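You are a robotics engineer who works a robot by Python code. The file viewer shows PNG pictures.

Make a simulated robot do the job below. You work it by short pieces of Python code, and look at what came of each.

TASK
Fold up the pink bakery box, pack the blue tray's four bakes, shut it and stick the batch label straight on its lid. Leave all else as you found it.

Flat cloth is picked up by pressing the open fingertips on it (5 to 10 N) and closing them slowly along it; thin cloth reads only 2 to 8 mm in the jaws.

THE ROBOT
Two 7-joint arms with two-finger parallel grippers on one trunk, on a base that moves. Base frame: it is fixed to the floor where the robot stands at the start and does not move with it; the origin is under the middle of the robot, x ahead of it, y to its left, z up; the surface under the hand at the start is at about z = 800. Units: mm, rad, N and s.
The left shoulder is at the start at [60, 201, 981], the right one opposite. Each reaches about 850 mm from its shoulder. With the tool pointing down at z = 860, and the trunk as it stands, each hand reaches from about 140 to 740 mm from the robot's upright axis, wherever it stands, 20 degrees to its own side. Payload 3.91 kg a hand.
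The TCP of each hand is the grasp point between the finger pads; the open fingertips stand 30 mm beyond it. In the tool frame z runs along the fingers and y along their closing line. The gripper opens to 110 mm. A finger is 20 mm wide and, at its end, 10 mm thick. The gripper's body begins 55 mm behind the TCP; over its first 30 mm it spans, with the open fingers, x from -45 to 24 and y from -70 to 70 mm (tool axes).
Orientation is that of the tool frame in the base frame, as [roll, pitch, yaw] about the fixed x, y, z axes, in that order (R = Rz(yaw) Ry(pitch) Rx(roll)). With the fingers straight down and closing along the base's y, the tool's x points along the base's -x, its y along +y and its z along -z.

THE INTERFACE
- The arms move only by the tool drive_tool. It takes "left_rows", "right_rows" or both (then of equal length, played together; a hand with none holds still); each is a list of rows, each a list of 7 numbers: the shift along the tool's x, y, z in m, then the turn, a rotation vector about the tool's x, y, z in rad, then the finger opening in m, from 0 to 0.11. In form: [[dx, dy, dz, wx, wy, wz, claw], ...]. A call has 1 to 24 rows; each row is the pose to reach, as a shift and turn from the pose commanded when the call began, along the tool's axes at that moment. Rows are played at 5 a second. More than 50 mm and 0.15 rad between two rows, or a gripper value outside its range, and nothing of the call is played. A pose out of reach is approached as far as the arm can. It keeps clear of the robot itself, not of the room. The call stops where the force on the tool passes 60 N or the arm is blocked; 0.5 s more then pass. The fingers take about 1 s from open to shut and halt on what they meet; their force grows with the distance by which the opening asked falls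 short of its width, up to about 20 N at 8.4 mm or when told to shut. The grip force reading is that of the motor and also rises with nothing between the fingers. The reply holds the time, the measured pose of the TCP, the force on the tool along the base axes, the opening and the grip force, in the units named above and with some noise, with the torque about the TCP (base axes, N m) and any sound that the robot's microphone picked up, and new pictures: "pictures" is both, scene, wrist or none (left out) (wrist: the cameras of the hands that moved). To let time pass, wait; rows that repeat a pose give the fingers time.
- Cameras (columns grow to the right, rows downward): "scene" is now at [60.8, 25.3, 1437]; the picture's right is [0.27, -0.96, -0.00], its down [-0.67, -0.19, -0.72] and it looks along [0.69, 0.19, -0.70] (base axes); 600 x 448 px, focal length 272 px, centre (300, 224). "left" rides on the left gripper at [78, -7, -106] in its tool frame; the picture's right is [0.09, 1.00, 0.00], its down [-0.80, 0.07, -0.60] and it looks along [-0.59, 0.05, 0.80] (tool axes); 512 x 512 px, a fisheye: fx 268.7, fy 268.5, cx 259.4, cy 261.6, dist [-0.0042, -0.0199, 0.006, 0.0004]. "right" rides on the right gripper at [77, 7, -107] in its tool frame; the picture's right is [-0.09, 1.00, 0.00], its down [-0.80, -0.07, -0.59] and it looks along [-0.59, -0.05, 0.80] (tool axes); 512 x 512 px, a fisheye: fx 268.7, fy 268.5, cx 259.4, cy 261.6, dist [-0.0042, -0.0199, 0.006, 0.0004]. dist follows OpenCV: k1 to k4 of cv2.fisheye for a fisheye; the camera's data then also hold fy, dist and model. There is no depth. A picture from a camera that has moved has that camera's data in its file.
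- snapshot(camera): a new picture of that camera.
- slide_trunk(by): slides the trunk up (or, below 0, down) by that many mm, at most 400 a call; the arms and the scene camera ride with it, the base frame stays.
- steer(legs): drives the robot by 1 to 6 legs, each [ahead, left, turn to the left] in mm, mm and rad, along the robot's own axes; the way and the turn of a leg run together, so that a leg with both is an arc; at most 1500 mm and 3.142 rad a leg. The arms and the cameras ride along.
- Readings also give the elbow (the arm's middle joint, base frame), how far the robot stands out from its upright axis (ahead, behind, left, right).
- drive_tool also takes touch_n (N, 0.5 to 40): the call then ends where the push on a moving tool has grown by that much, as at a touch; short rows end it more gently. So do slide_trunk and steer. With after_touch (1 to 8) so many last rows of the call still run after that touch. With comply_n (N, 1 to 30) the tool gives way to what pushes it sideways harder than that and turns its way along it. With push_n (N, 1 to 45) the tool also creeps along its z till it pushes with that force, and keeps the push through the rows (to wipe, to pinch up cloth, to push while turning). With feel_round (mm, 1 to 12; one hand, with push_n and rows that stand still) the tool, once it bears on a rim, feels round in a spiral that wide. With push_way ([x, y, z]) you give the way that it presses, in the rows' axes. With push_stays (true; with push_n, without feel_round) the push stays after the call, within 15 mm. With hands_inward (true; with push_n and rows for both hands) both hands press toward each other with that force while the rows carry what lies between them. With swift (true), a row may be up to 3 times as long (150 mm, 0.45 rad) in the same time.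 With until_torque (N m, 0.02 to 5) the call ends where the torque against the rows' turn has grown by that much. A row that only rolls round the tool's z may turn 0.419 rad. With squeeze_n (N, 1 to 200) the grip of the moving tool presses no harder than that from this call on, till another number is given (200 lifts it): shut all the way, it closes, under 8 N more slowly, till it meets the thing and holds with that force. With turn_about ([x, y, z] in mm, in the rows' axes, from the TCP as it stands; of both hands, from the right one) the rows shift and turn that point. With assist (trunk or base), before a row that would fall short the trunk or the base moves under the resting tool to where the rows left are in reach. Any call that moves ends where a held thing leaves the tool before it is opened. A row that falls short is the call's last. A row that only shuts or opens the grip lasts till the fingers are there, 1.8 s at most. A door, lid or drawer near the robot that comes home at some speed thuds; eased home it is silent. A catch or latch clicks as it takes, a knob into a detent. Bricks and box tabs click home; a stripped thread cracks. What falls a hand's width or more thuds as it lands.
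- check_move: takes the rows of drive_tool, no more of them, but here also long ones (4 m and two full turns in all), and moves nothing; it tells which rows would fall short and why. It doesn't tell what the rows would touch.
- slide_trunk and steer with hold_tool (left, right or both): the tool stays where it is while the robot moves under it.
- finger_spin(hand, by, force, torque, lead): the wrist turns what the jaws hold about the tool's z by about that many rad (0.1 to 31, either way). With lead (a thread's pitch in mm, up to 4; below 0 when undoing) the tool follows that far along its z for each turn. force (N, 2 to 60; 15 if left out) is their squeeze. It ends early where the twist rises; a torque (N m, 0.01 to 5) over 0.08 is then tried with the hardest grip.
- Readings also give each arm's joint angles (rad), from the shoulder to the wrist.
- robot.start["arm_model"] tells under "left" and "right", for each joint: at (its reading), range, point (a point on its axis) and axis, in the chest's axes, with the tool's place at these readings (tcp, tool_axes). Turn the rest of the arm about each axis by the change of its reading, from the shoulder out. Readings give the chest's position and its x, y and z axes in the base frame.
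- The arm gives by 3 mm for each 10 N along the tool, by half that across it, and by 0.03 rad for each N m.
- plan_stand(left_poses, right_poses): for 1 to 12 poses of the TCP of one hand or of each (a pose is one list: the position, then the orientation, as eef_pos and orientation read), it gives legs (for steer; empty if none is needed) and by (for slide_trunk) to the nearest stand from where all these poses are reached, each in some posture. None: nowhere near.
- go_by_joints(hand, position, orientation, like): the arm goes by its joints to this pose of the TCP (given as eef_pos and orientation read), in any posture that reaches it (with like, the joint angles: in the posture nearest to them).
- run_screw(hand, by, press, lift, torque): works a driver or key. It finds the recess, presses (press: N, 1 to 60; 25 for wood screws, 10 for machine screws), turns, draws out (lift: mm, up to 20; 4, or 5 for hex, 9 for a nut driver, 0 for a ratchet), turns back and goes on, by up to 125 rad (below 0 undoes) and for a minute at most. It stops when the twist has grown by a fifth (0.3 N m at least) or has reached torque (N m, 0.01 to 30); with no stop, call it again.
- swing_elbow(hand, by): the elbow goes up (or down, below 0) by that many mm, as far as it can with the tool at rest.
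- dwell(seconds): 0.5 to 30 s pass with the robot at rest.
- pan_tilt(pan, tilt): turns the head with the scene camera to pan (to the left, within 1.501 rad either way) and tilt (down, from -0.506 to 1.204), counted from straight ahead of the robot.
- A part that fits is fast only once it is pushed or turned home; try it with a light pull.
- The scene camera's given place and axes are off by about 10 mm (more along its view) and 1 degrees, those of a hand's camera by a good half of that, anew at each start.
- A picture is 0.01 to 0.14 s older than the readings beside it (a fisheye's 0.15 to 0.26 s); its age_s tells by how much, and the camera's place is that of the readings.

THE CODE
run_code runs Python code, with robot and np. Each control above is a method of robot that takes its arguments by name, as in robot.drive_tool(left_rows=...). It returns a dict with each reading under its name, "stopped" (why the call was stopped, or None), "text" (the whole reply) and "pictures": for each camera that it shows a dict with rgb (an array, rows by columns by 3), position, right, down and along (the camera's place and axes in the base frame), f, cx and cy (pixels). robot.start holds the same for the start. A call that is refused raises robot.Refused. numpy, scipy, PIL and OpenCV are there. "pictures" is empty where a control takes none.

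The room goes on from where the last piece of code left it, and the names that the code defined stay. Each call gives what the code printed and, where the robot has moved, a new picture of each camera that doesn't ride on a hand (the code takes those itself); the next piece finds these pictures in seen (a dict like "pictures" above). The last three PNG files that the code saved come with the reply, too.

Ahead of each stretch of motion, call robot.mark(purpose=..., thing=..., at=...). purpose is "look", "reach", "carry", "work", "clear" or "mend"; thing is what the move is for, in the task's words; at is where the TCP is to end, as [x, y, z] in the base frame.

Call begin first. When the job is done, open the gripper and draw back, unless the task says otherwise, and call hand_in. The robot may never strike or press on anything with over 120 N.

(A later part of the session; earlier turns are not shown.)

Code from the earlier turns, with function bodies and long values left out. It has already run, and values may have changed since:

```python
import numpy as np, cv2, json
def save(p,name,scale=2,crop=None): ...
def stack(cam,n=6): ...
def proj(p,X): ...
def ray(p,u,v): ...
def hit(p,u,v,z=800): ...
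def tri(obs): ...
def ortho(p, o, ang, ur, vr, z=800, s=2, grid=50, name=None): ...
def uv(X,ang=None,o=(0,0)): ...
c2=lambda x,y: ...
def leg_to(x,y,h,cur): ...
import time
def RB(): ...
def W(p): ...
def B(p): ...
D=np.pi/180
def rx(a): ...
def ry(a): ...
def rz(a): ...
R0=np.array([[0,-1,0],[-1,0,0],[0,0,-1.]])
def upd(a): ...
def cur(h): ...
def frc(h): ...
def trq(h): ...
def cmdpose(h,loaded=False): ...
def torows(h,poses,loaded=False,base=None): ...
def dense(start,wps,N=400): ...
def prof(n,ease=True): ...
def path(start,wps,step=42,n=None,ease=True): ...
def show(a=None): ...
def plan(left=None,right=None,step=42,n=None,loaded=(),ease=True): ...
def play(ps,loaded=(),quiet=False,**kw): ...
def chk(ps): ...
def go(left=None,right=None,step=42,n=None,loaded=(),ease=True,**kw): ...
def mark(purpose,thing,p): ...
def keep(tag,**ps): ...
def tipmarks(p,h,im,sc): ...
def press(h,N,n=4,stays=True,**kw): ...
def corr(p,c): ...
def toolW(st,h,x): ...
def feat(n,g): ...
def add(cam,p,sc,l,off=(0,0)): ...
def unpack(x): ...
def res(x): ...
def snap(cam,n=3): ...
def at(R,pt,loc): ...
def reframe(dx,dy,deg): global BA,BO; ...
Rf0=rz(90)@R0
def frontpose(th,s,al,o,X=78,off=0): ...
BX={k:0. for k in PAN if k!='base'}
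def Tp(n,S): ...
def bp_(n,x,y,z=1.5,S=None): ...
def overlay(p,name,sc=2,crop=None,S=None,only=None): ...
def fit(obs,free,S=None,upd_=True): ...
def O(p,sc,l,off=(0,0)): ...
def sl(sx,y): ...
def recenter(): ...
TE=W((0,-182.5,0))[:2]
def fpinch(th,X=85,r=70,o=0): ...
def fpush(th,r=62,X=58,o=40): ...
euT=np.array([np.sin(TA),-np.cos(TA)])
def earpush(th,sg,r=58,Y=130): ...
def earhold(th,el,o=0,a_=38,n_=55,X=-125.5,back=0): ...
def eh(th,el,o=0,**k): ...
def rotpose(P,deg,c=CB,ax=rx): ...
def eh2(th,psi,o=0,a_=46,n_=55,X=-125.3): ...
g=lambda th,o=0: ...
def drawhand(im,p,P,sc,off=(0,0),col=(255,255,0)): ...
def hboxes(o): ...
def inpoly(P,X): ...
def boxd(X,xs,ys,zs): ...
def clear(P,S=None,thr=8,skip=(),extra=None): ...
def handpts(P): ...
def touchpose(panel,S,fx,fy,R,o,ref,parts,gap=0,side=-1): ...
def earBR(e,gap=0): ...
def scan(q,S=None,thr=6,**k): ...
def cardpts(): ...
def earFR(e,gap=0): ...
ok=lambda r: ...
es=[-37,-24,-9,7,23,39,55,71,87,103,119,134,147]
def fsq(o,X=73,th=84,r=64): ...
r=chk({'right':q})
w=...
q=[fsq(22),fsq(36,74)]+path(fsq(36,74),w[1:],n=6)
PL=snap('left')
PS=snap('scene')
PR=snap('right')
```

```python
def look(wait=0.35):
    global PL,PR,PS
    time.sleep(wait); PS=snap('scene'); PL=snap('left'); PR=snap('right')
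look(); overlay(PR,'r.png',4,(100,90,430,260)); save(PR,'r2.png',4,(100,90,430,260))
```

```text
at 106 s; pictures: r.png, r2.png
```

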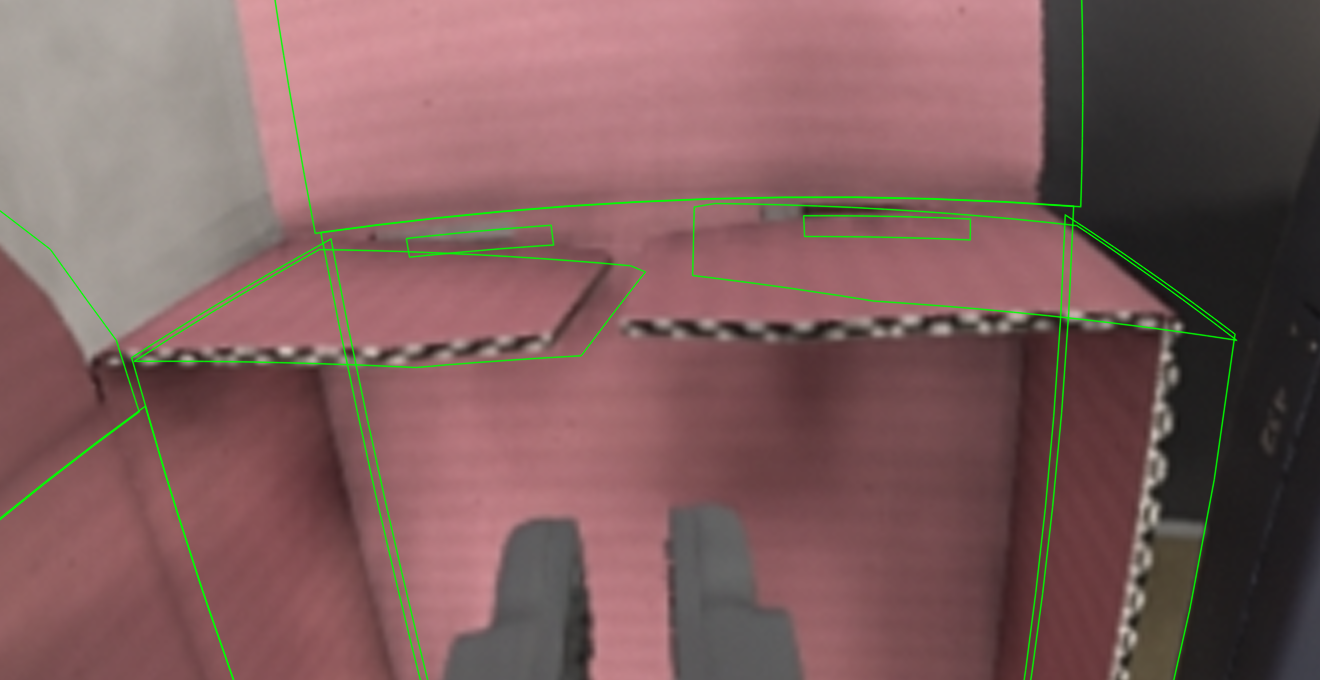

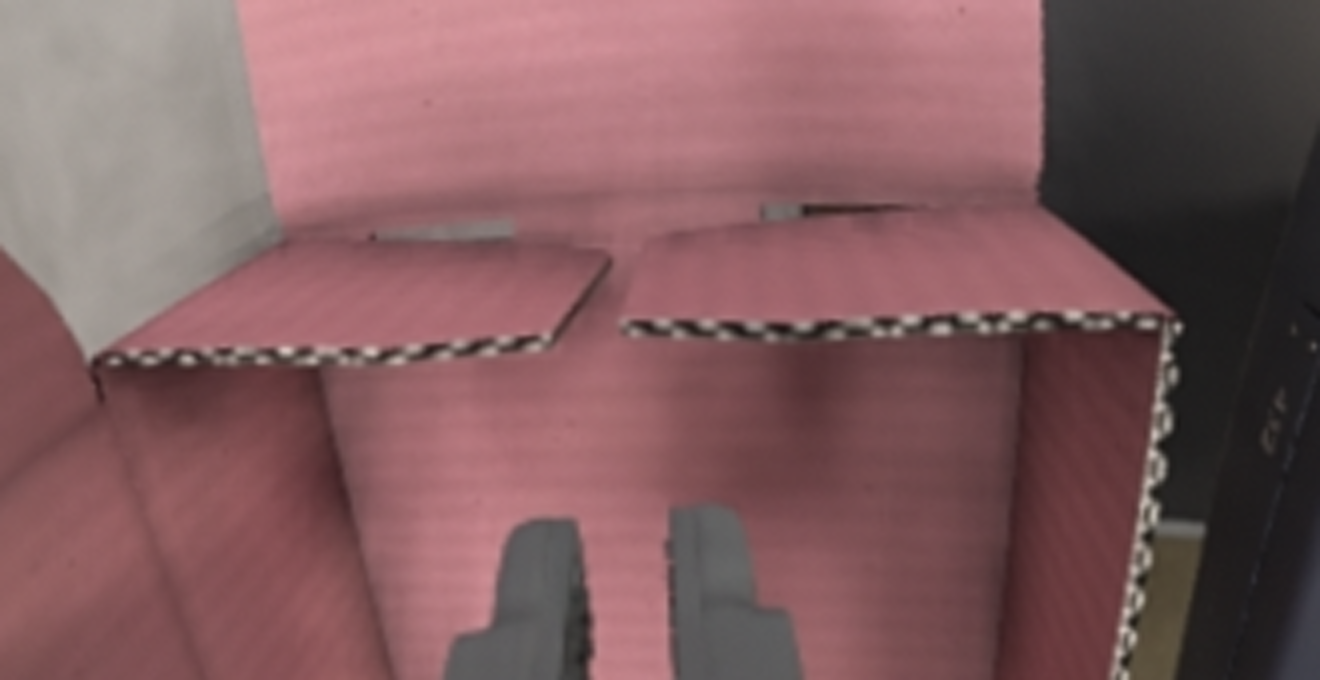

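```python
S=fit(O(PR,4,[(sl(1,26.9),514,226),(sl(1,-26.9),761,210),(('sideR',127,84),279,228),(('sideR',127,-84),1037,194),(('back',124.8,163,0),97,359),(('front',124.8,-162.4,0),1172,322),(('earBR',202,145.4,0),549,341),(('earBR',202,90,0),611,261),(('earFR',202,-145.4,0),622,325),(('earFR',177.8,-157.1,0),790,331)],(100,90))+O(PR,2,[(('sideR',207,84),314,133),(('sideR',207,-84),715,86)]),['x','y','yaw','front','back','earBR','earFR'],dict(BX,earFR=95),False)
print(PR['age_s'])
```

```text
{'x': 2.1, 'y': 9.2, 'yaw': -0.2, 'front': 83.0, 'back': 93.1, 'earBR': 99.4, 'earFR': 94.8} rms 0.87 max 2.7
0.226
at 106 s; pictures: none, as the robot has not moved
```

```python
c1=cmdpose('left',True); m1=cur('left'); piv=m1[0]+m1[1]@[9.5,0,30]
q=[rotpose(c1,-d,c=piv) for d in (1.5,4,6.5,8,8,8)]
mark('work','hold the back wall of the pink bakery box',q[-1][0])
a=play({'left':q},loaded=('left',),push_n=26,push_way=[float(x) for x in c1[1].T@[0,0,-1]],push_stays=True)
look(); BX.update(back=86.5,front=82.5,earFR=95,earBR=97)
overlay(PS,'s.png',4,(170,130,500,370)); overlay(PR,'r.png',2); overlay(PL,'l.png',2)
```

```text
t 107.4 stopped: None ["left joints allow a turn about the tool's z of: [4.538, -3.665]"]
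left p [-122.1   26.7   34.4] z [-0.017  0.299 -0.954] y [-0.999 -0.052  0.002] o 2.7 g 20.4 F [-4.2 -4.9 27.5] T [0.43 0.07 0.1 ] elb [-258. -137.  487.]
right p [ 88.7 -15.  123.5] z [ 0.004  0.206 -0.979] y [ 0.002 -0.979 -0.206] o 11.4 g 0.1 F [ 0.5  0.9 -0.7] T [0.03 0.01 0.01] elb [ 243. -244.  516.]
at 107 s; pictures: scene, s.png, r.png, l.png
```

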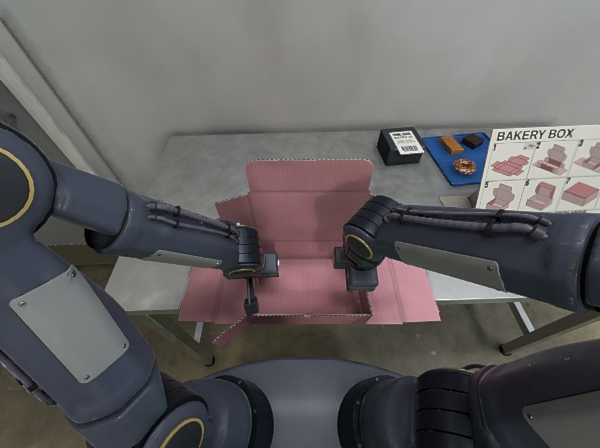

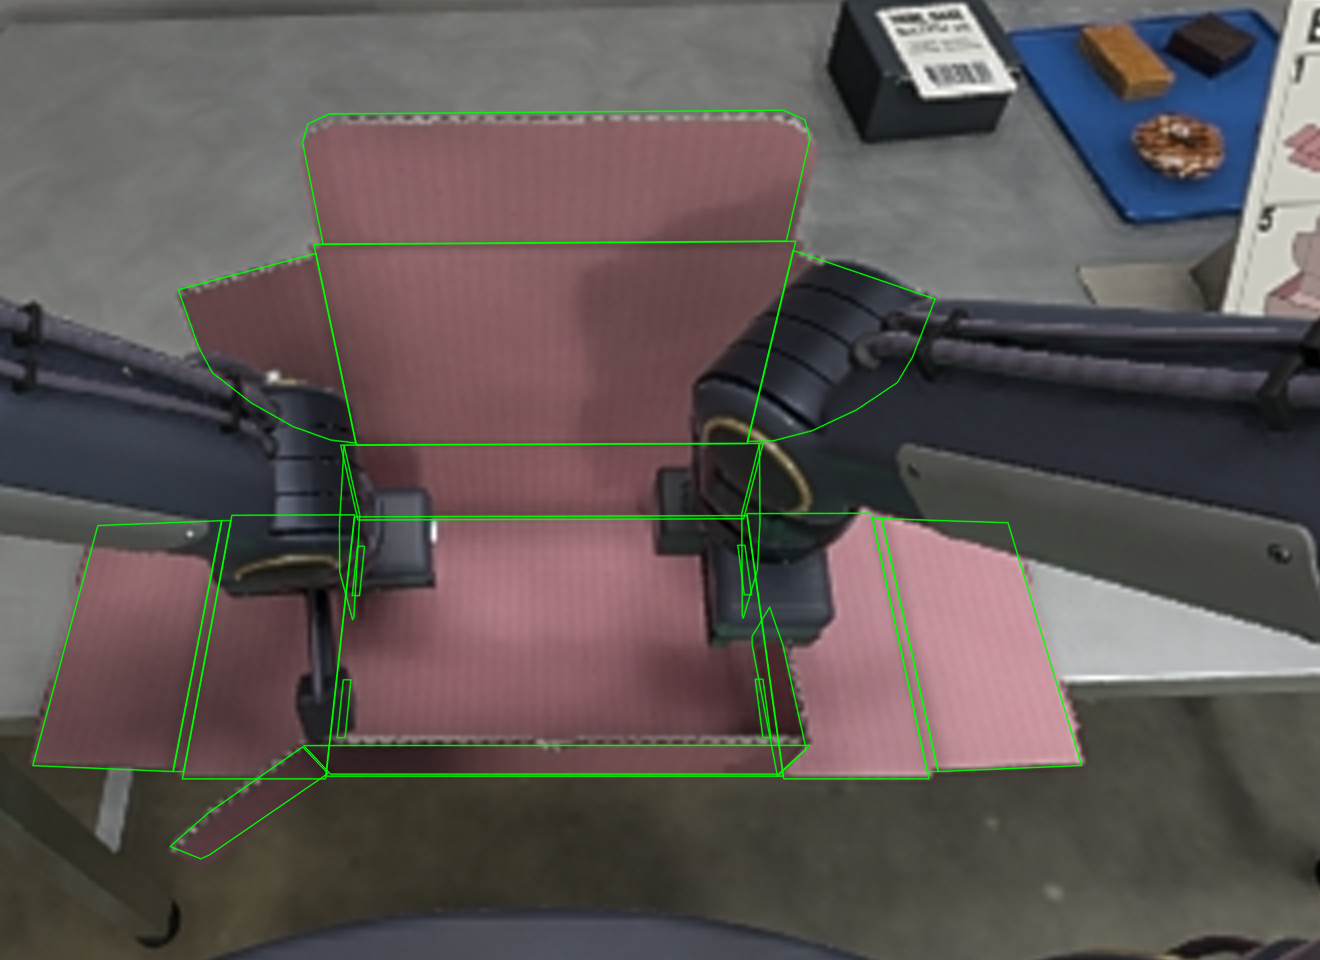

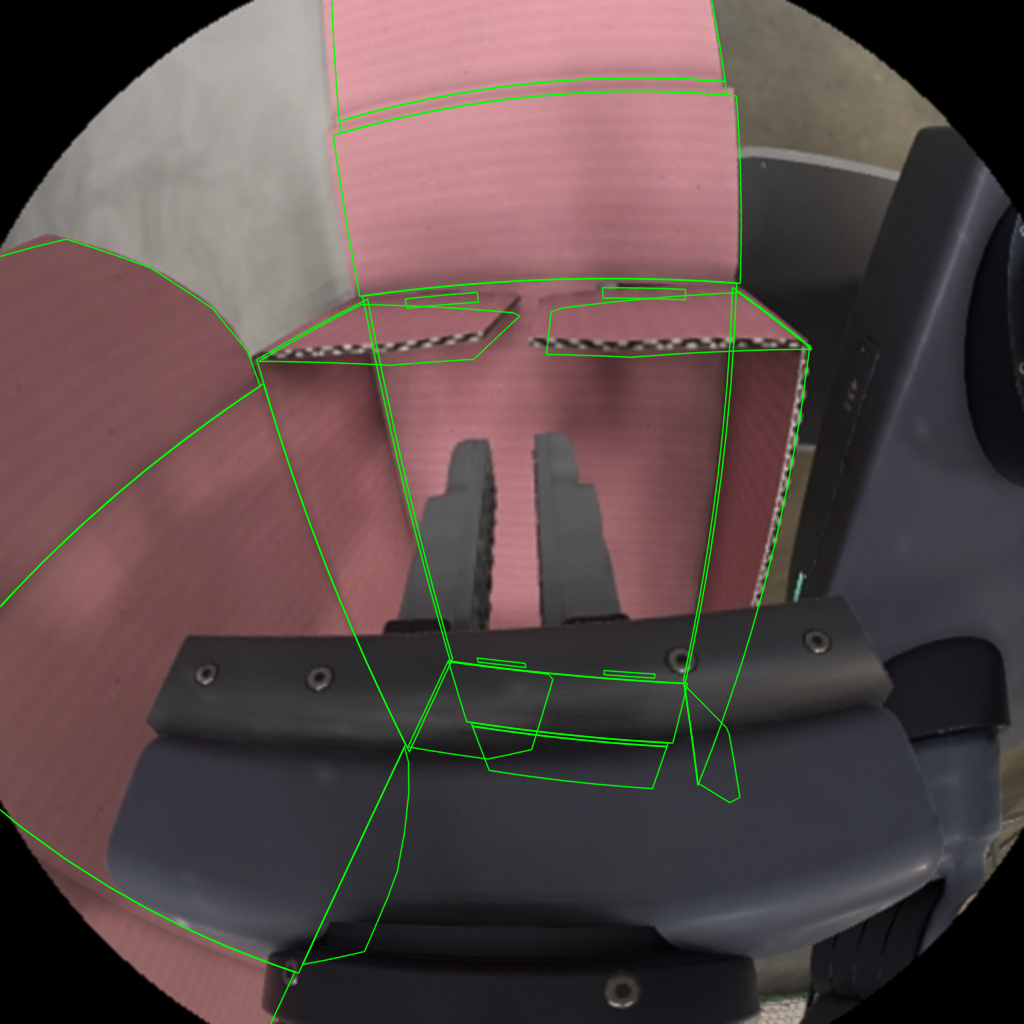

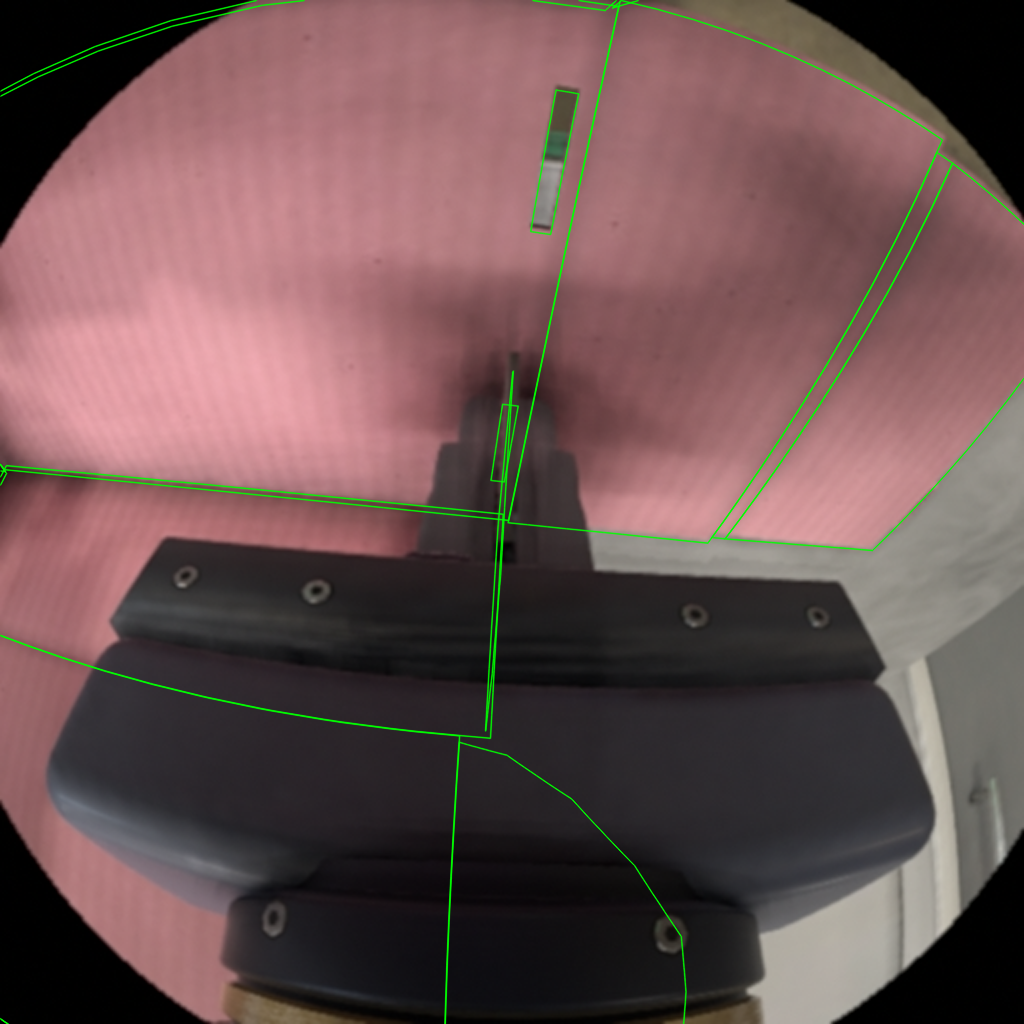

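```python
fit(O(PR,2,[(sl(1,-26.9),605,287),(('sideR',127,84),356,292),(('sideR',127,-84),738,281),(('back',124.8,163,0),254,359),(('front',124.8,-162.4,0),806,345),(('earBR',202,145.4,0),482,336),(('earBR',202,90,0),519,299),(('earFR',202,-145.4,0),532,342),(('sideR',207,84),327,131),(('sideR',207,-84),733,90)])
 +O(PS,4,[(('tuck',0,398,0),556,118),(('innerR',292.9,-76.7),1081,763),(('innerL',-292.9,-76.7),33,764)],(170,130))+O(PL,2,[(sl(-1,-61.1),567,88),(sl(-1,-26.9),541,231)]),['x','y','yaw','front','back','earBR','earFR'])
for wv in(0,5,10):
    print(wv,[ (proj(PR,W(bp_('wingR',x,y,0,S=dict(BX,wingR=wv))))*2).round() for x,y in[(150,181),(170,203),(186,229),(188.6,250)]])
save(PR,'r2.png',6,(0,100,200,250)); overlay(PR,'r.png',6,(0,100,200,250))
```

```text
{'x': 0.3, 'y': 0.1, 'yaw': 0.2, 'front': 84.3, 'back': 87.9, 'earBR': 93.1, 'earFR': 93.9} rms 1.21 max 2.3
0 [array([203., 309.]), array([137., 270.]), array([ 53., 245.]), array([-16., 264.])]
5 [array([209., 307.]), array([146., 267.]), array([ 63., 239.]), array([ -8., 257.])]
10 [array([216., 307.]), array([156., 265.]), array([ 74., 234.]), array([  2., 252.])]
at 107 s; pictures: r2.png, r.png
```

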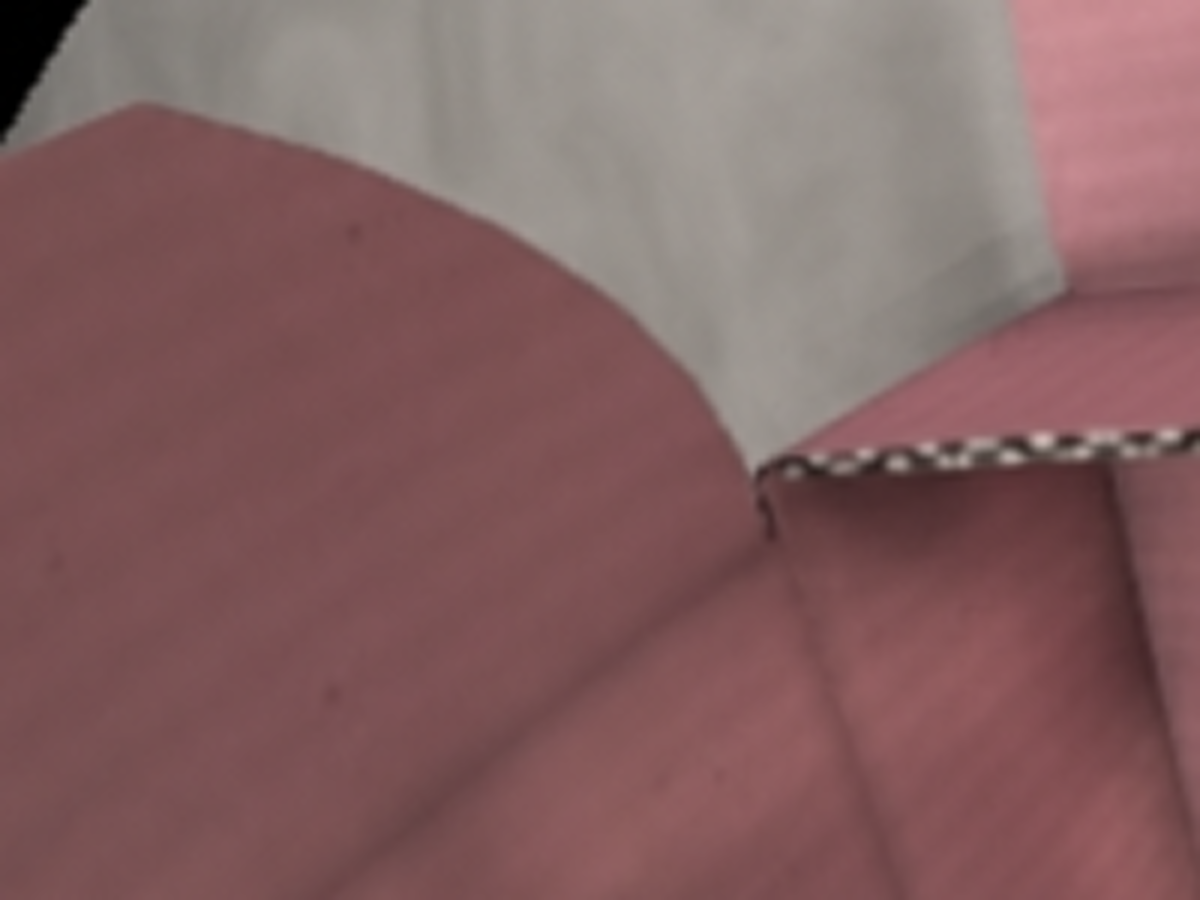

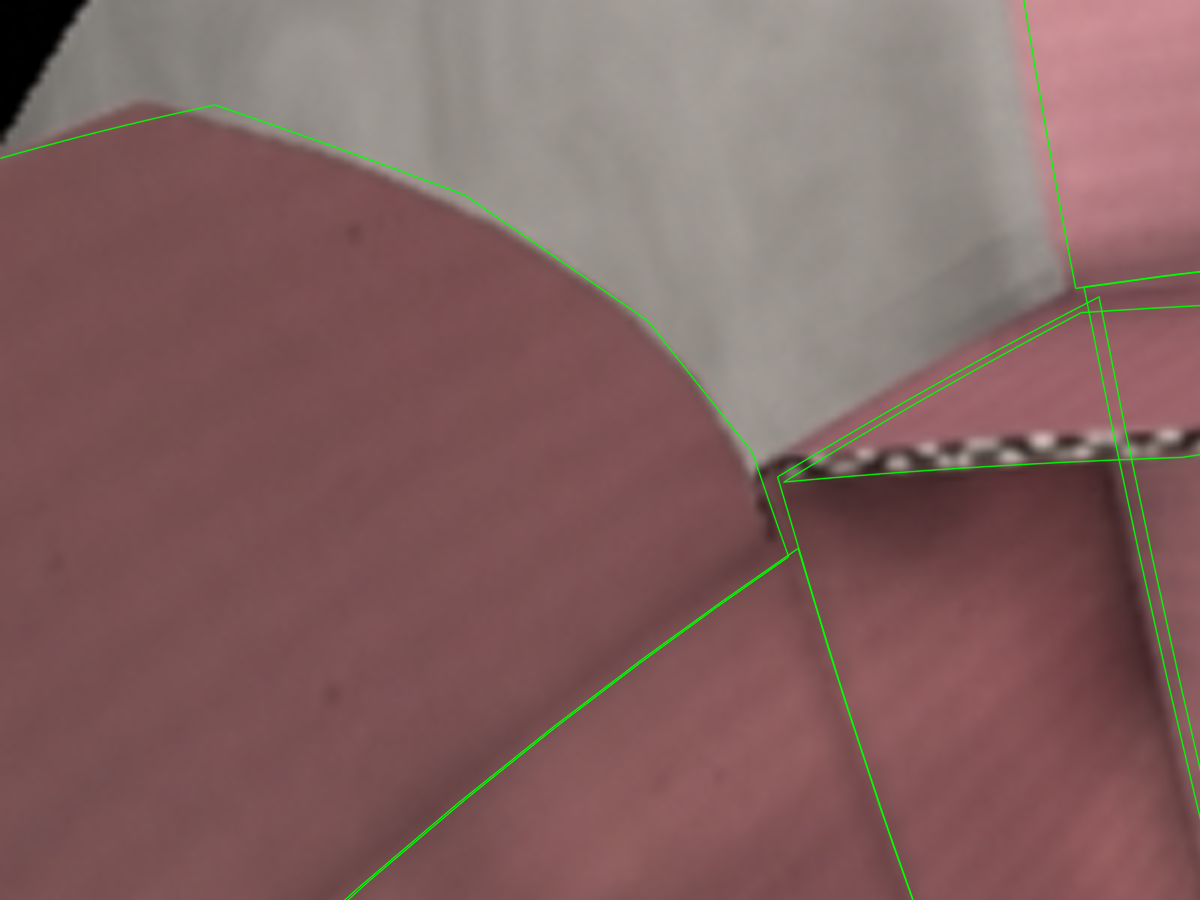

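```python
BX.update(x=0,y=0,yaw=0,back=87.5)
for X in(127,293,400): print(X, 'table edge Y', B(np.r_[TE+euT*(X+8),800]).round(1))
def flapS(sd,t,sx=1):
    n='R' if sx>0 else 'L'; return dict(BX,**{'side'+n:sd,'ridge'+n:t*.5,'inner'+n:t*.5})
def flap(sd,t,rad,sg,Y,o=62,gap=0,sx=1):
    n='R' if sx>0 else 'L'; f='+' if sx>0 else '-'
    return touchpose('inner'+n,flapS(sd,t,sx),sx*(213+rad),Y,ry(sx*sg)@R0,o,(0,sx*(o/2+7),29),('tip'+f,'fing'+f),gap)
F1=[(0,0,66,42,-58),(4,1,66,42,-58),(11,3,66,42,-58),(20,4,65,42,-56),(30,4,64,41,-48),(41,4,62,39,-36),(52,4,60,36,-24),(62,4,58,33,-14),(71,4,57,31,-8),(79,4,56,29,-5)]
F2=[(85,6,56,27,-5),(88,18,56,24,-5),(89,34,56,19,-5),(89,52,56,13,-5),(89,70,56,6,-5),(89,86,56,1,-5),(89,100,56,0,-5)]
ex={'L':handpts(cur('left')),'card':cardpts()}
for f in F1+F2:
    P=flap(*f); print(f,P[0].round(),clear(P,flapS(*f[:2]),8,extra=ex))
Rw=cur('right')[1]
P=flap(*F1[0],gap=6)
w1=[((150,0,122),Rw,10),((196,22,92),Rw,20),((197,57,80),Rw,30)]
w2=[((205,10,86),Rw,40),((300,-48,70),ry(22)@rz(45)@R0,62),(P[0]+[26,0,14],P[1],62),(P[0]+[16,0,-4],P[1],62),P]
ps=plan(right=w1+w2,step=44); scan(ps['right'],extra=ex,thr=7); chk(ps)
chk(plan(right=w2[1:]+[flap(*f) for f in F1+F2]))
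```

```text
127 table edge Y [135.8 -31.1   0. ]
293 table edge Y [301.7 -25.8   0. ]
400 table edge Y [408.7 -22.3   0. ]
(0, 0, 66, 42, -58) [327. -58. -33.] ['innerR:fing+:-1', 'table:block:1']
(4, 1, 66, 42, -58) [328. -58. -16.] ['innerR:fing+:-1']
(11, 3, 66, 42, -58) [328. -58.  10.] ['innerR:fing+:-1']
(20, 4, 65, 42, -56) [319. -56.  44.] ['innerR:tip+:-0']
(30, 4, 64, 41, -48) [306. -48.  71.] ['innerR:tip+:-1']
(41, 4, 62, 39, -36) [287. -36.  97.] ['innerR:tip+:-0']
(52, 4, 60, 36, -24) [264. -24. 118.] ['innerR:fing+:-0']
(62, 4, 58, 33, -14) [242. -14. 133.] ['innerR:fing+:-2']
(71, 4, 57, 31, -8) [221.  -8. 142.] ['innerR:fing+:0']
(79, 4, 56, 29, -5) [201.  -5. 148.] ['innerR:tip+:0']
(85, 6, 56, 27, -5) [184.  -5. 152.] ['innerR:tip+:0']
(88, 18, 56, 24, -5) [164.  -5. 153.] ['innerR:tip+:0']
(89, 34, 56, 19, -5) [145.  -5. 151.] ['innerR:tip+:0']
(89, 52, 56, 13, -5) [128.  -5. 144.] ['innerR:tip+:0']
(89, 70, 56, 6, -5) [115.  -5. 134.] ['innerR:tip+:0']
(89, 86, 56, 1, -5) [107.  -5. 122.] ['innerR:tip+:0']
(89, 100, 56, 0, -5) [106.  -5. 109.] ['sideR:tip-:7', 'ridgeR:tip-:7', 'innerR:tip+:0']
3 [196.  35.  86.] ['wingR:body:-3']
4 [198.  48.  81.] ['wingR:body:-13']
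19 [350. -58.   0.] ['innerR:tip+:5']
21 [342. -58. -43.] ['table:block:-9']
22 [327. -58. -39.] ['innerR:fing+:3', 'table:block:-5']
23 rows; every row is in reach
27 rows; every row is in reach
at 107 s; pictures: scene
```

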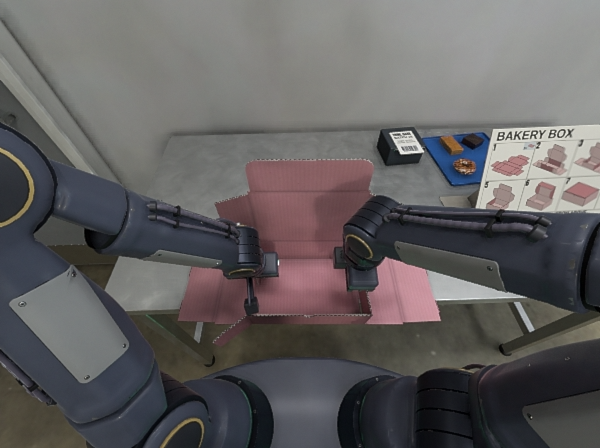

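```python
F1=[(0,0,68,42,-62,10),(4,1,68,42,-62,10),(11,3,67,42,-62,10),(20,4,66,42,-58,14),(30,4,64,41,-49,26),(41,4,62,39,-36,40),(52,4,60,36,-24,52),(62,4,58,33,-14,60),(71,4,57,31,-8,62),(79,4,56,29,-5,62)]
P=flap(*F1[0],gap=5); print(P[0])
w2=[((205,10,86),Rw,20),((295,-52,70),ry(22)@rz(45)@R0,10),(P[0]+[36,0,18],P[1],10),(P[0]+[20,0,0],P[1],10),P]
w1=[((150,0,122),Rw,10),((196,22,92),Rw,10),((197,57,80),Rw,10)]
q1=path(cmdpose('right'),w1,n=8); q1+=[q1[-1]]
q2=path(q1[-1],w2,step=44); q2+=[q2[-1]]
scan(q1+q2,extra=ex,thr=5); r=chk({'right':q1+q2})
if ok(r):
    mark('mend','right wing of the pink bakery box',q1[-1][0]); a=play({'right':q1})
    PS1=snap('scene');PR1=snap('right')
    mark('reach','right side flap of the pink bakery box',P[0]); a=play({'right':q2},loaded=('right',))
    look(); BX['wingR']=-5
    overlay(PS,'s.png',4,(170,130,500,370)); overlay(PR,'r.png',2); overlay(PR1,'r1.png',2)
```

```text
[309.32252549 -62.         -16.6196324 ]
5 [196.  28.  89.] ['wingR:body:4']
6 [197.  46.  83.] ['wingR:body:-12']
7 [197.  57.  80.] ['wingR:body:-17']
8 [197.  57.  80.] ['wingR:body:-17']
9 [200.  32.  84.] ['wingR:body:0']
25 [309. -62. -17.] ['innerR:fing+:2']
26 [309. -62. -17.] ['innerR:fing+:2']
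27 rows; every row is in reach
t 110.3 stopped: None ["right joints allow a turn about the tool's z of: [5.585, -1.92]"]
left p [-121.8   26.9   34.4] z [-0.017  0.297 -0.955] y [-0.998 -0.056  0.001] o 2.7 g 20.3 F [-4.1 -5.5 27.8] T [0.41 0.18 0.21] elb [-262. -140.  487.]
right p [197.   57.7  77.5] z [-0.002  0.213 -0.977] y [ 0.004 -0.977 -0.213] o 10.4 g 0.0 F [-0.8 -1.1 -0.4] T [ 0.06 -0.04  0.06] elb [ 229. -195.  509.]
t 114.1 stopped: None ["right joints allow a turn about the tool's z of: [4.887, -3.316]"]
left p [-121.   28.   35.] z [-0.019  0.297 -0.955] y [-0.998 -0.056  0.002] o 2.7 g 19.9 F [-5.7 -5.6 28.9] T [0.4  0.06 0.2 ] elb [-257. -137.  488.]
right p [309.8 -62.7 -13.4] z [-0.666 -0.003 -0.746] y [-0.746  0.004  0.666] o 10.3 g 0.1 F [-0.1 -0.9 -0.4] T [0.02 0.04 0.01] elb [306. -60. 421.]
at 114 s; pictures: scene, s.png, r.png, r1.png
```

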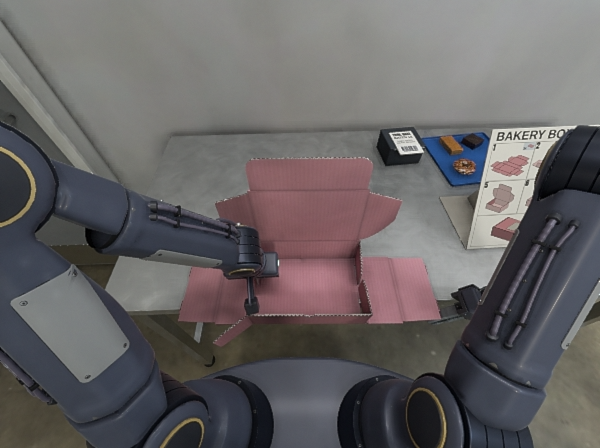

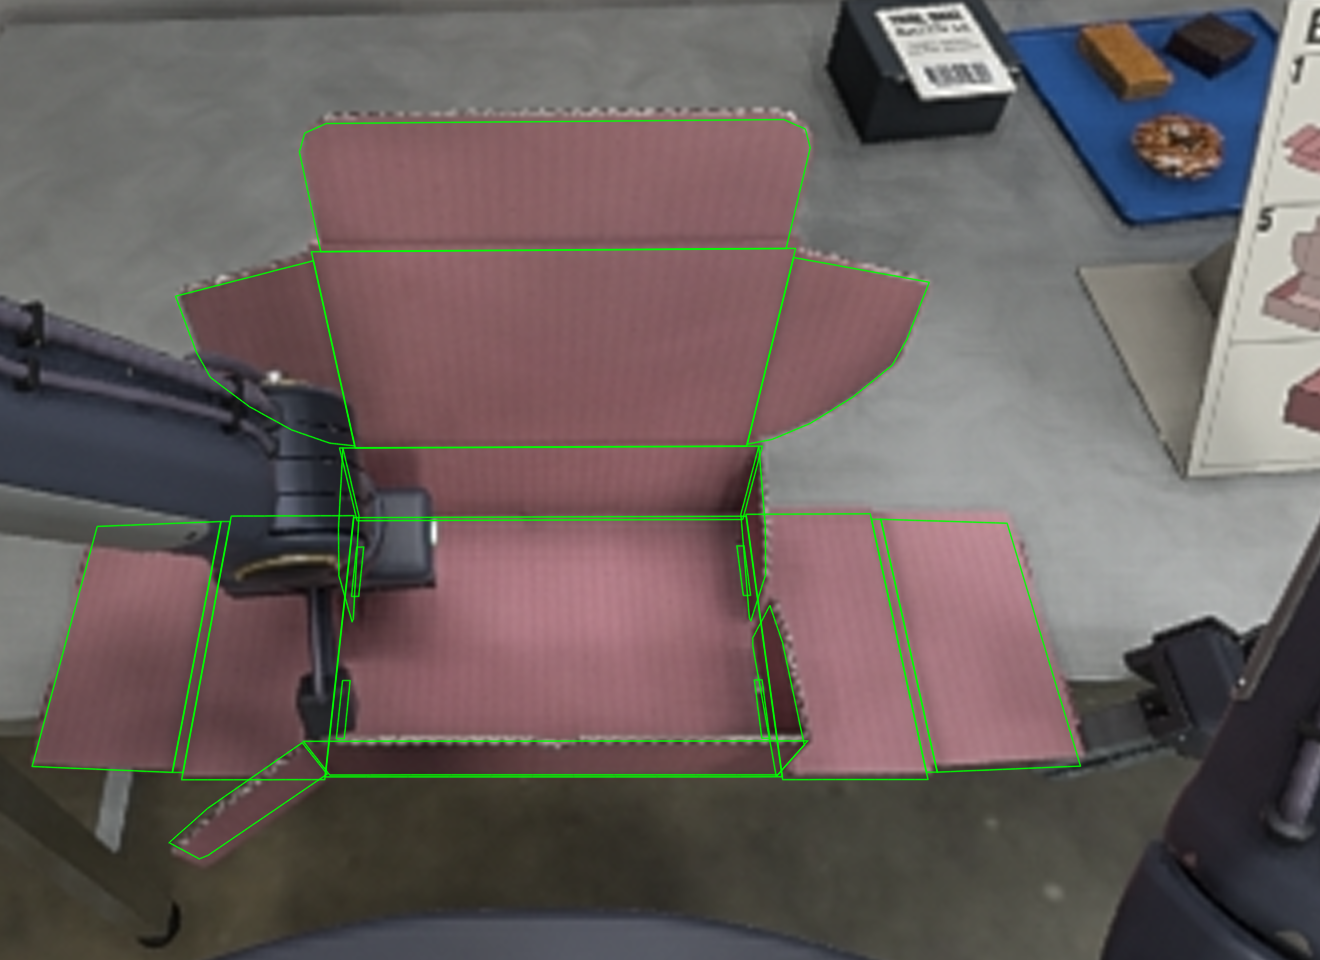

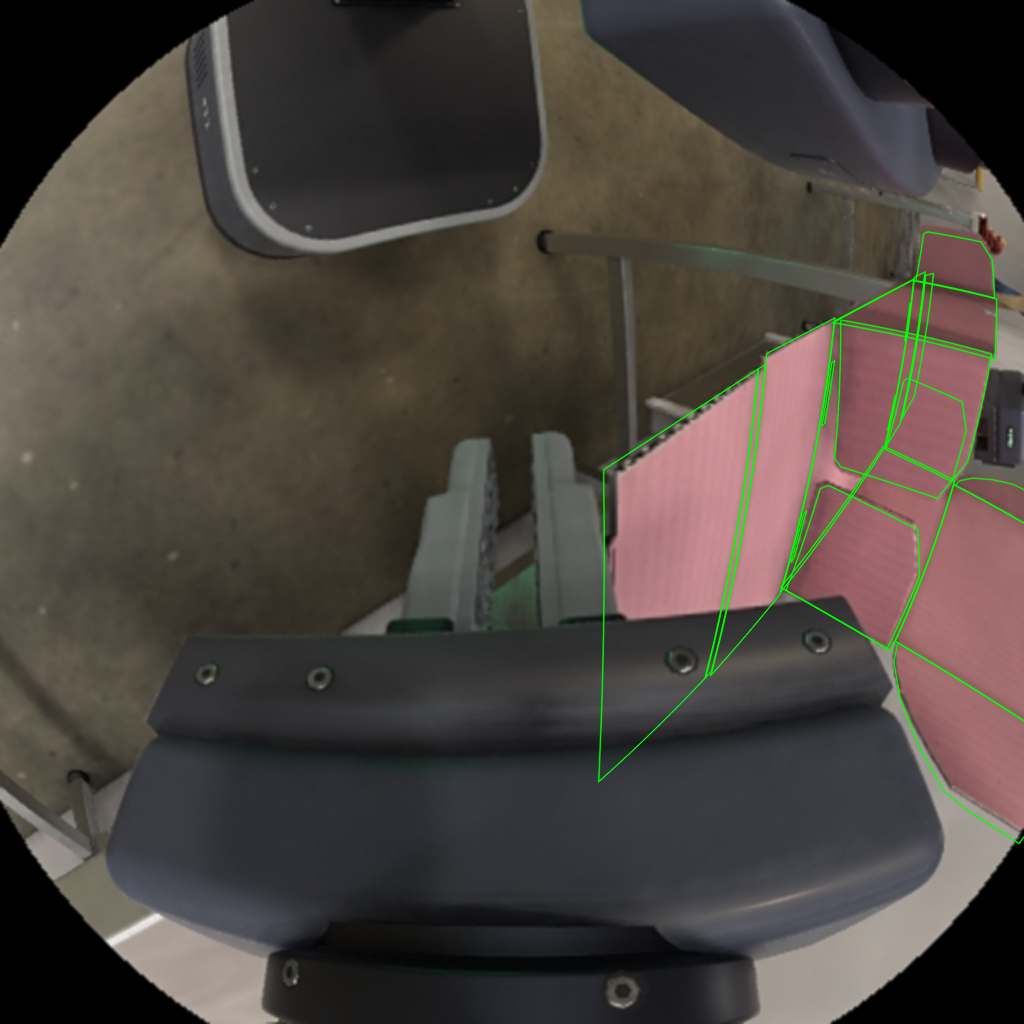

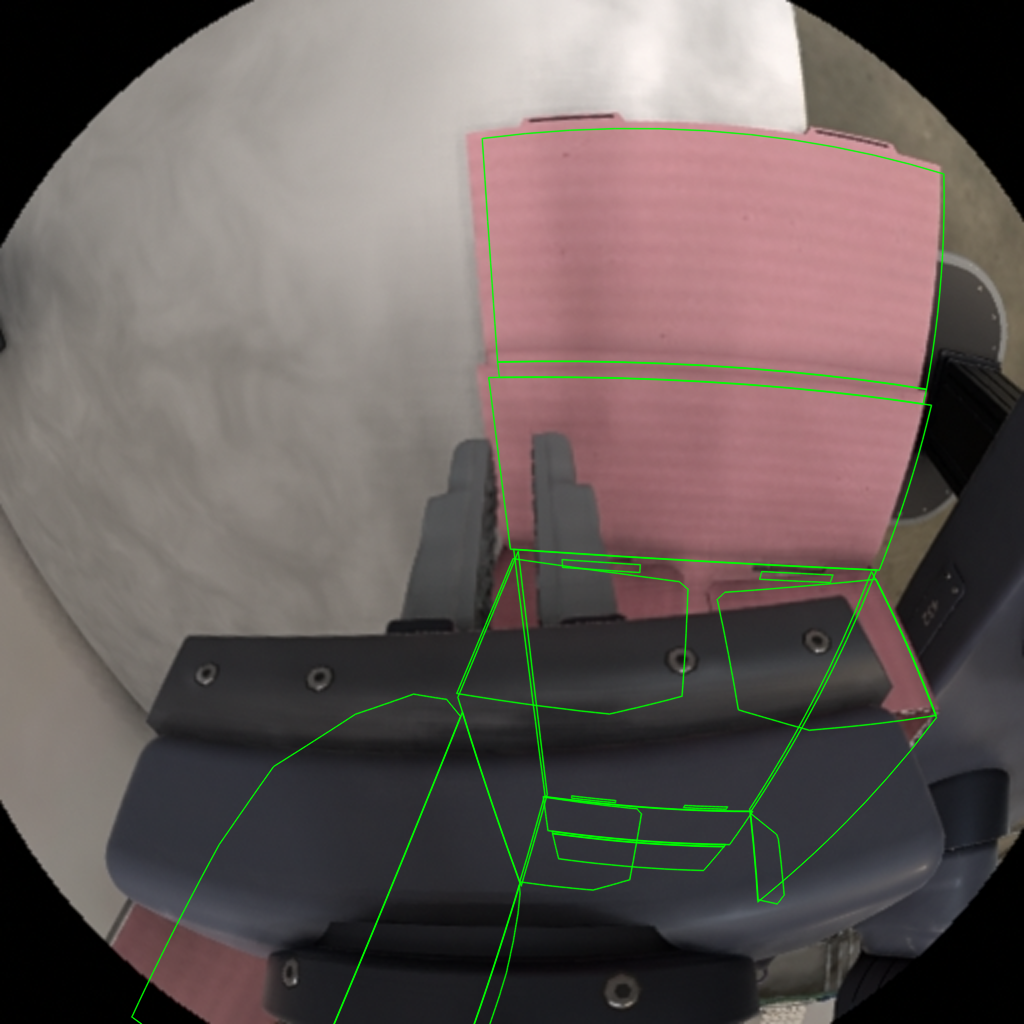

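```python
BX.update(x=0.7,y=1.2,yaw=0.3,back=87,wingR=-4)
q=[flap(*f) for f in F1[1:]]; q+=[q[-1]]
mark('work','right side flap of the pink bakery box',q[-1][0])
a=play({'right':q})
look(); BX.update(sideR=79,ridgeR=2,innerR=2)
overlay(PS,'s.png',4,(170,130,500,370)); overlay(PR,'r.png',2); overlay(PL,'l.png',2)
```

```text
t 116.7 stopped: None ["right joints allow a turn about the tool's z of: [4.363, -2.618]"]
left p [-120.7   28.1   35. ] z [-0.021  0.296 -0.955] y [-0.998 -0.055  0.004] o 2.7 g 20.5 F [-4.6 -4.3 26.2] T [0.35 0.06 0.3 ] elb [-258. -135.  488.]
right p [201.7  -2.  147.5] z [-0.483  0.003 -0.875] y [-0.875 -0.006  0.483] o 65.1 g 0.1 F [ 1.   0.3 -0.2] T [-0.   -0.02  0.  ] elb [ 264. -252.  511.]
at 117 s; pictures: scene, s.png, r.png, l.png
```

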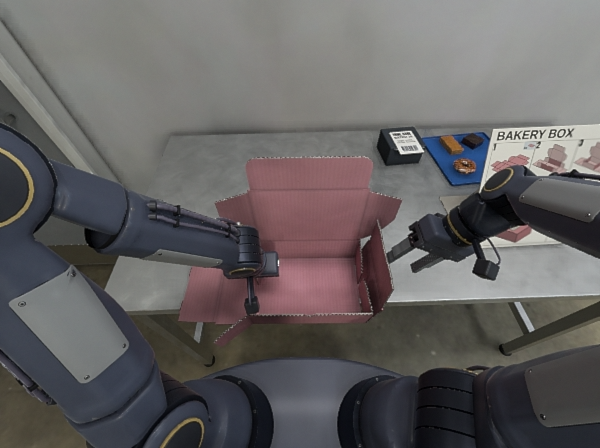

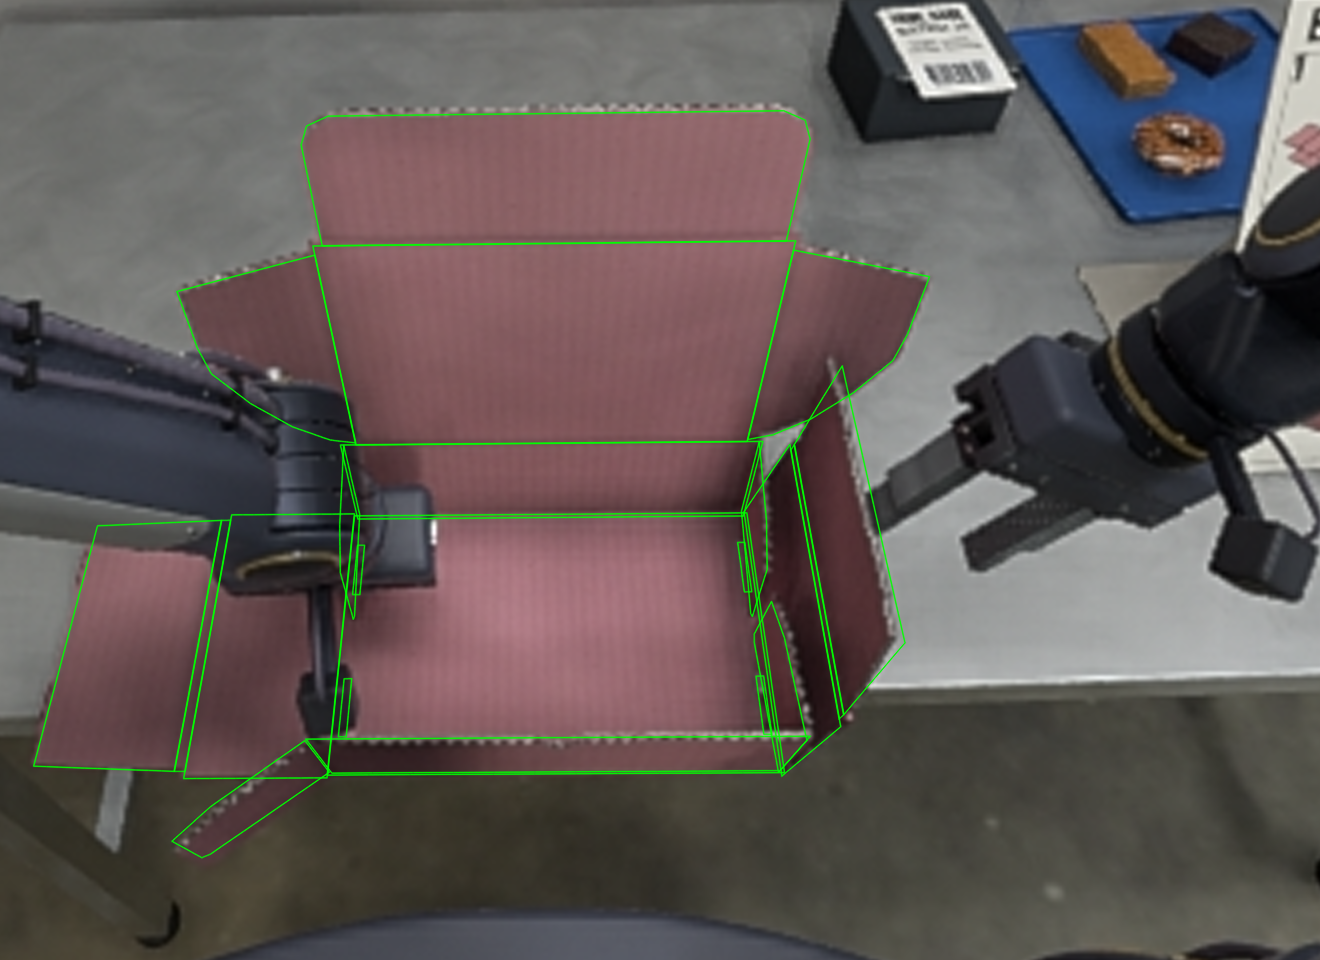

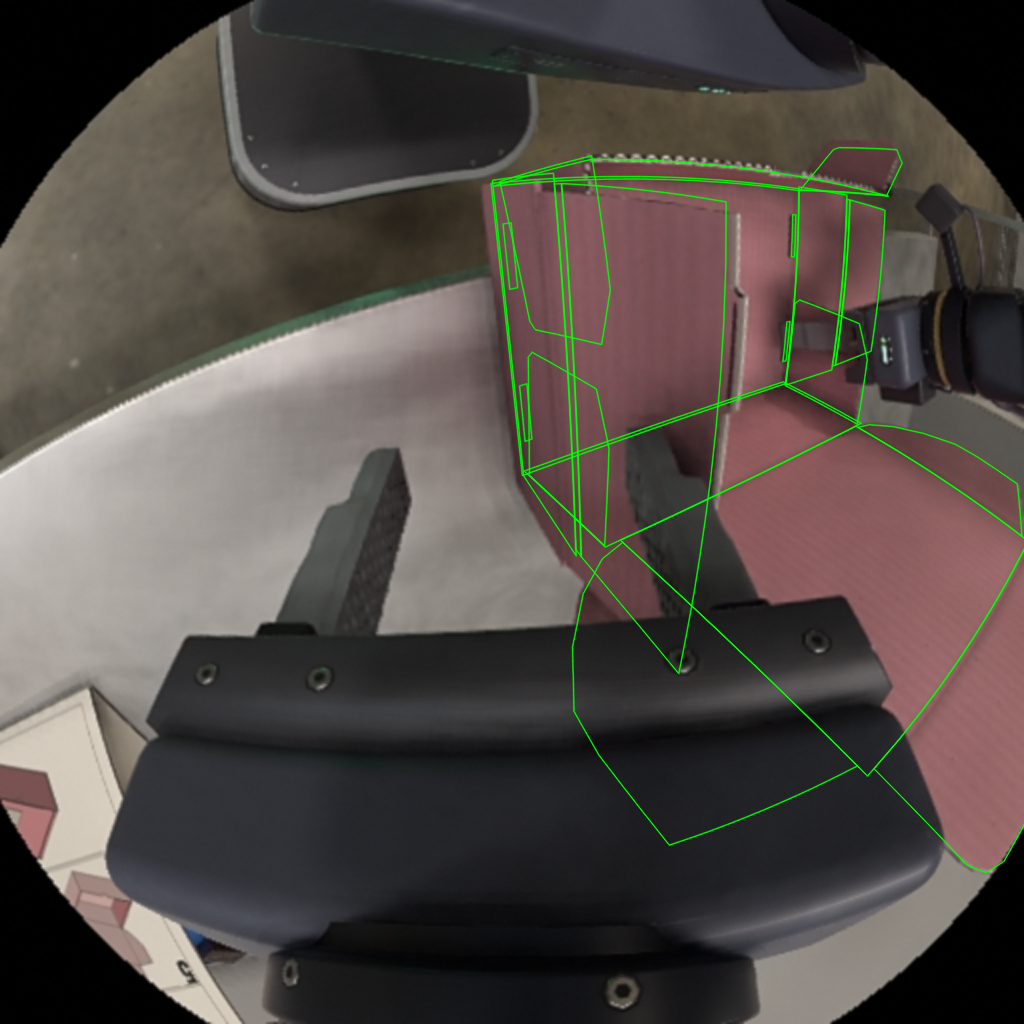

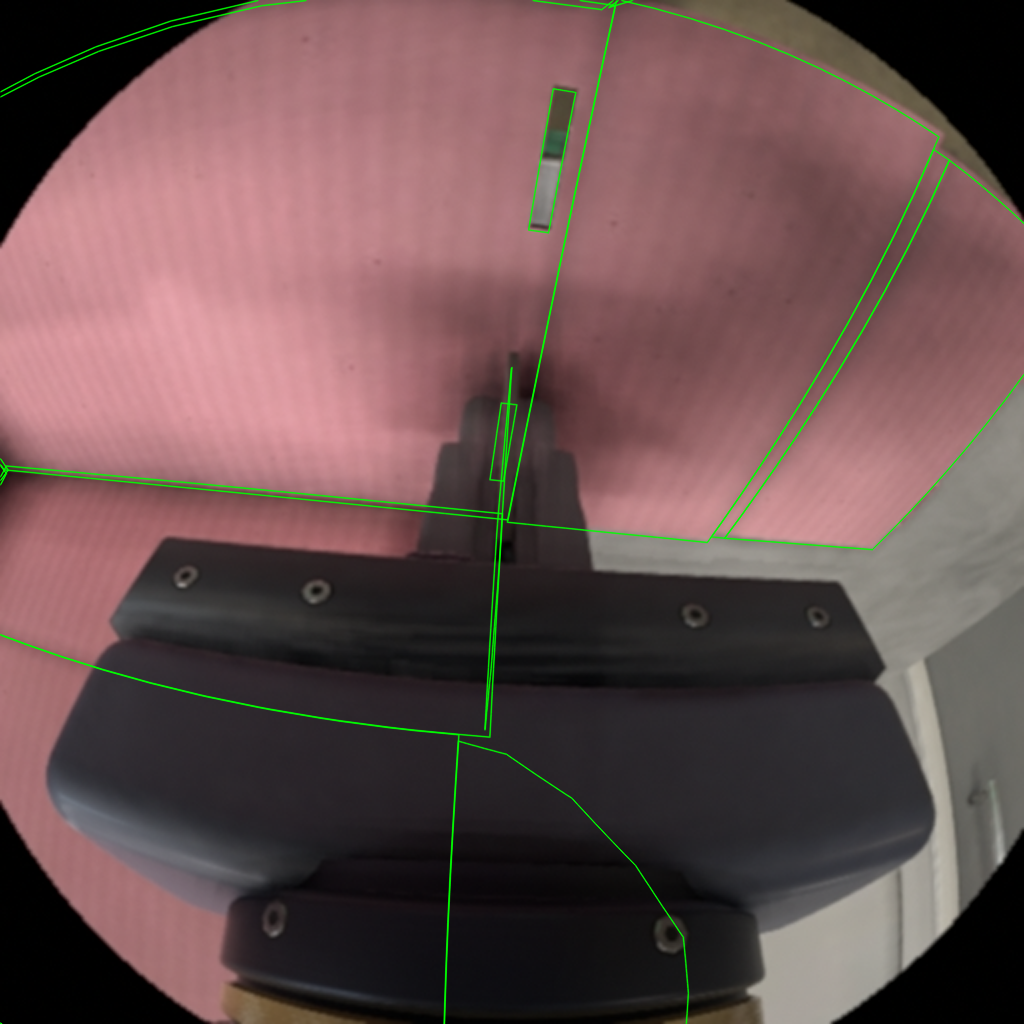

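```python
look()
save(PS,'s.png',2)
save(PL,'l.png',1.5)
save(PR,'r.png',1.5)
print(BX)
print(cur('right'),cur('left'))
print(F1,F2)
```

```text
{'front': np.float64(84.34802211264875), 'back': 87, 'lid': 0, 'tuck': 0.0, 'wingL': 0.0, 'earFL': np.float64(-34.7930994564411), 'earBL': 93, 'sideL': 0.0, 'ridgeL': 0.0, 'innerL': 0.0, 'wingR': -4, 'earFR': np.float64(93.93506878175113), 'earBR': np.float64(93.13870028294691), 'sideR': 79, 'ridgeR': 2, 'innerR': 2, 'x': 0.7, 'y': 1.2, 'yaw': 0.3, 'z': 0, 'pitch': 0, 'roll': 0.0}
(array([201.71976632,  -1.96196535, 147.5       ]), array([[ 0.00371842, -0.87535464, -0.48346709],
       [-0.99997509, -0.00615572,  0.00345446],
       [-0.00599996,  0.4834422 , -0.87535572]]), 65.1) (array([-120.65601623,   28.13097118,   35.        ]), array([[ 0.05127867, -0.99847387, -0.0205044 ],
       [-0.95366285, -0.05505174,  0.29579802],
       [-0.2964754 ,  0.00438615, -0.95503042]]), 2.7)
[(0, 0, 68, 42, -62, 10), (4, 1, 68, 42, -62, 10), (11, 3, 67, 42, -62, 10), (20, 4, 66, 42, -58, 14), (30, 4, 64, 41, -49, 26), (41, 4, 62, 39, -36, 40), (52, 4, 60, 36, -24, 52), (62, 4, 58, 33, -14, 60), (71, 4, 57, 31, -8, 62), (79, 4, 56, 29, -5, 62)] [(85, 6, 56, 27, -5), (88, 18, 56, 24, -5), (89, 34, 56, 19, -5), (89, 52, 56, 13, -5), (89, 70, 56, 6, -5), (89, 86, 56, 1, -5), (89, 100, 56, 0, -5)]
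at 117 s; pictures: s.png, l.png, r.png
```

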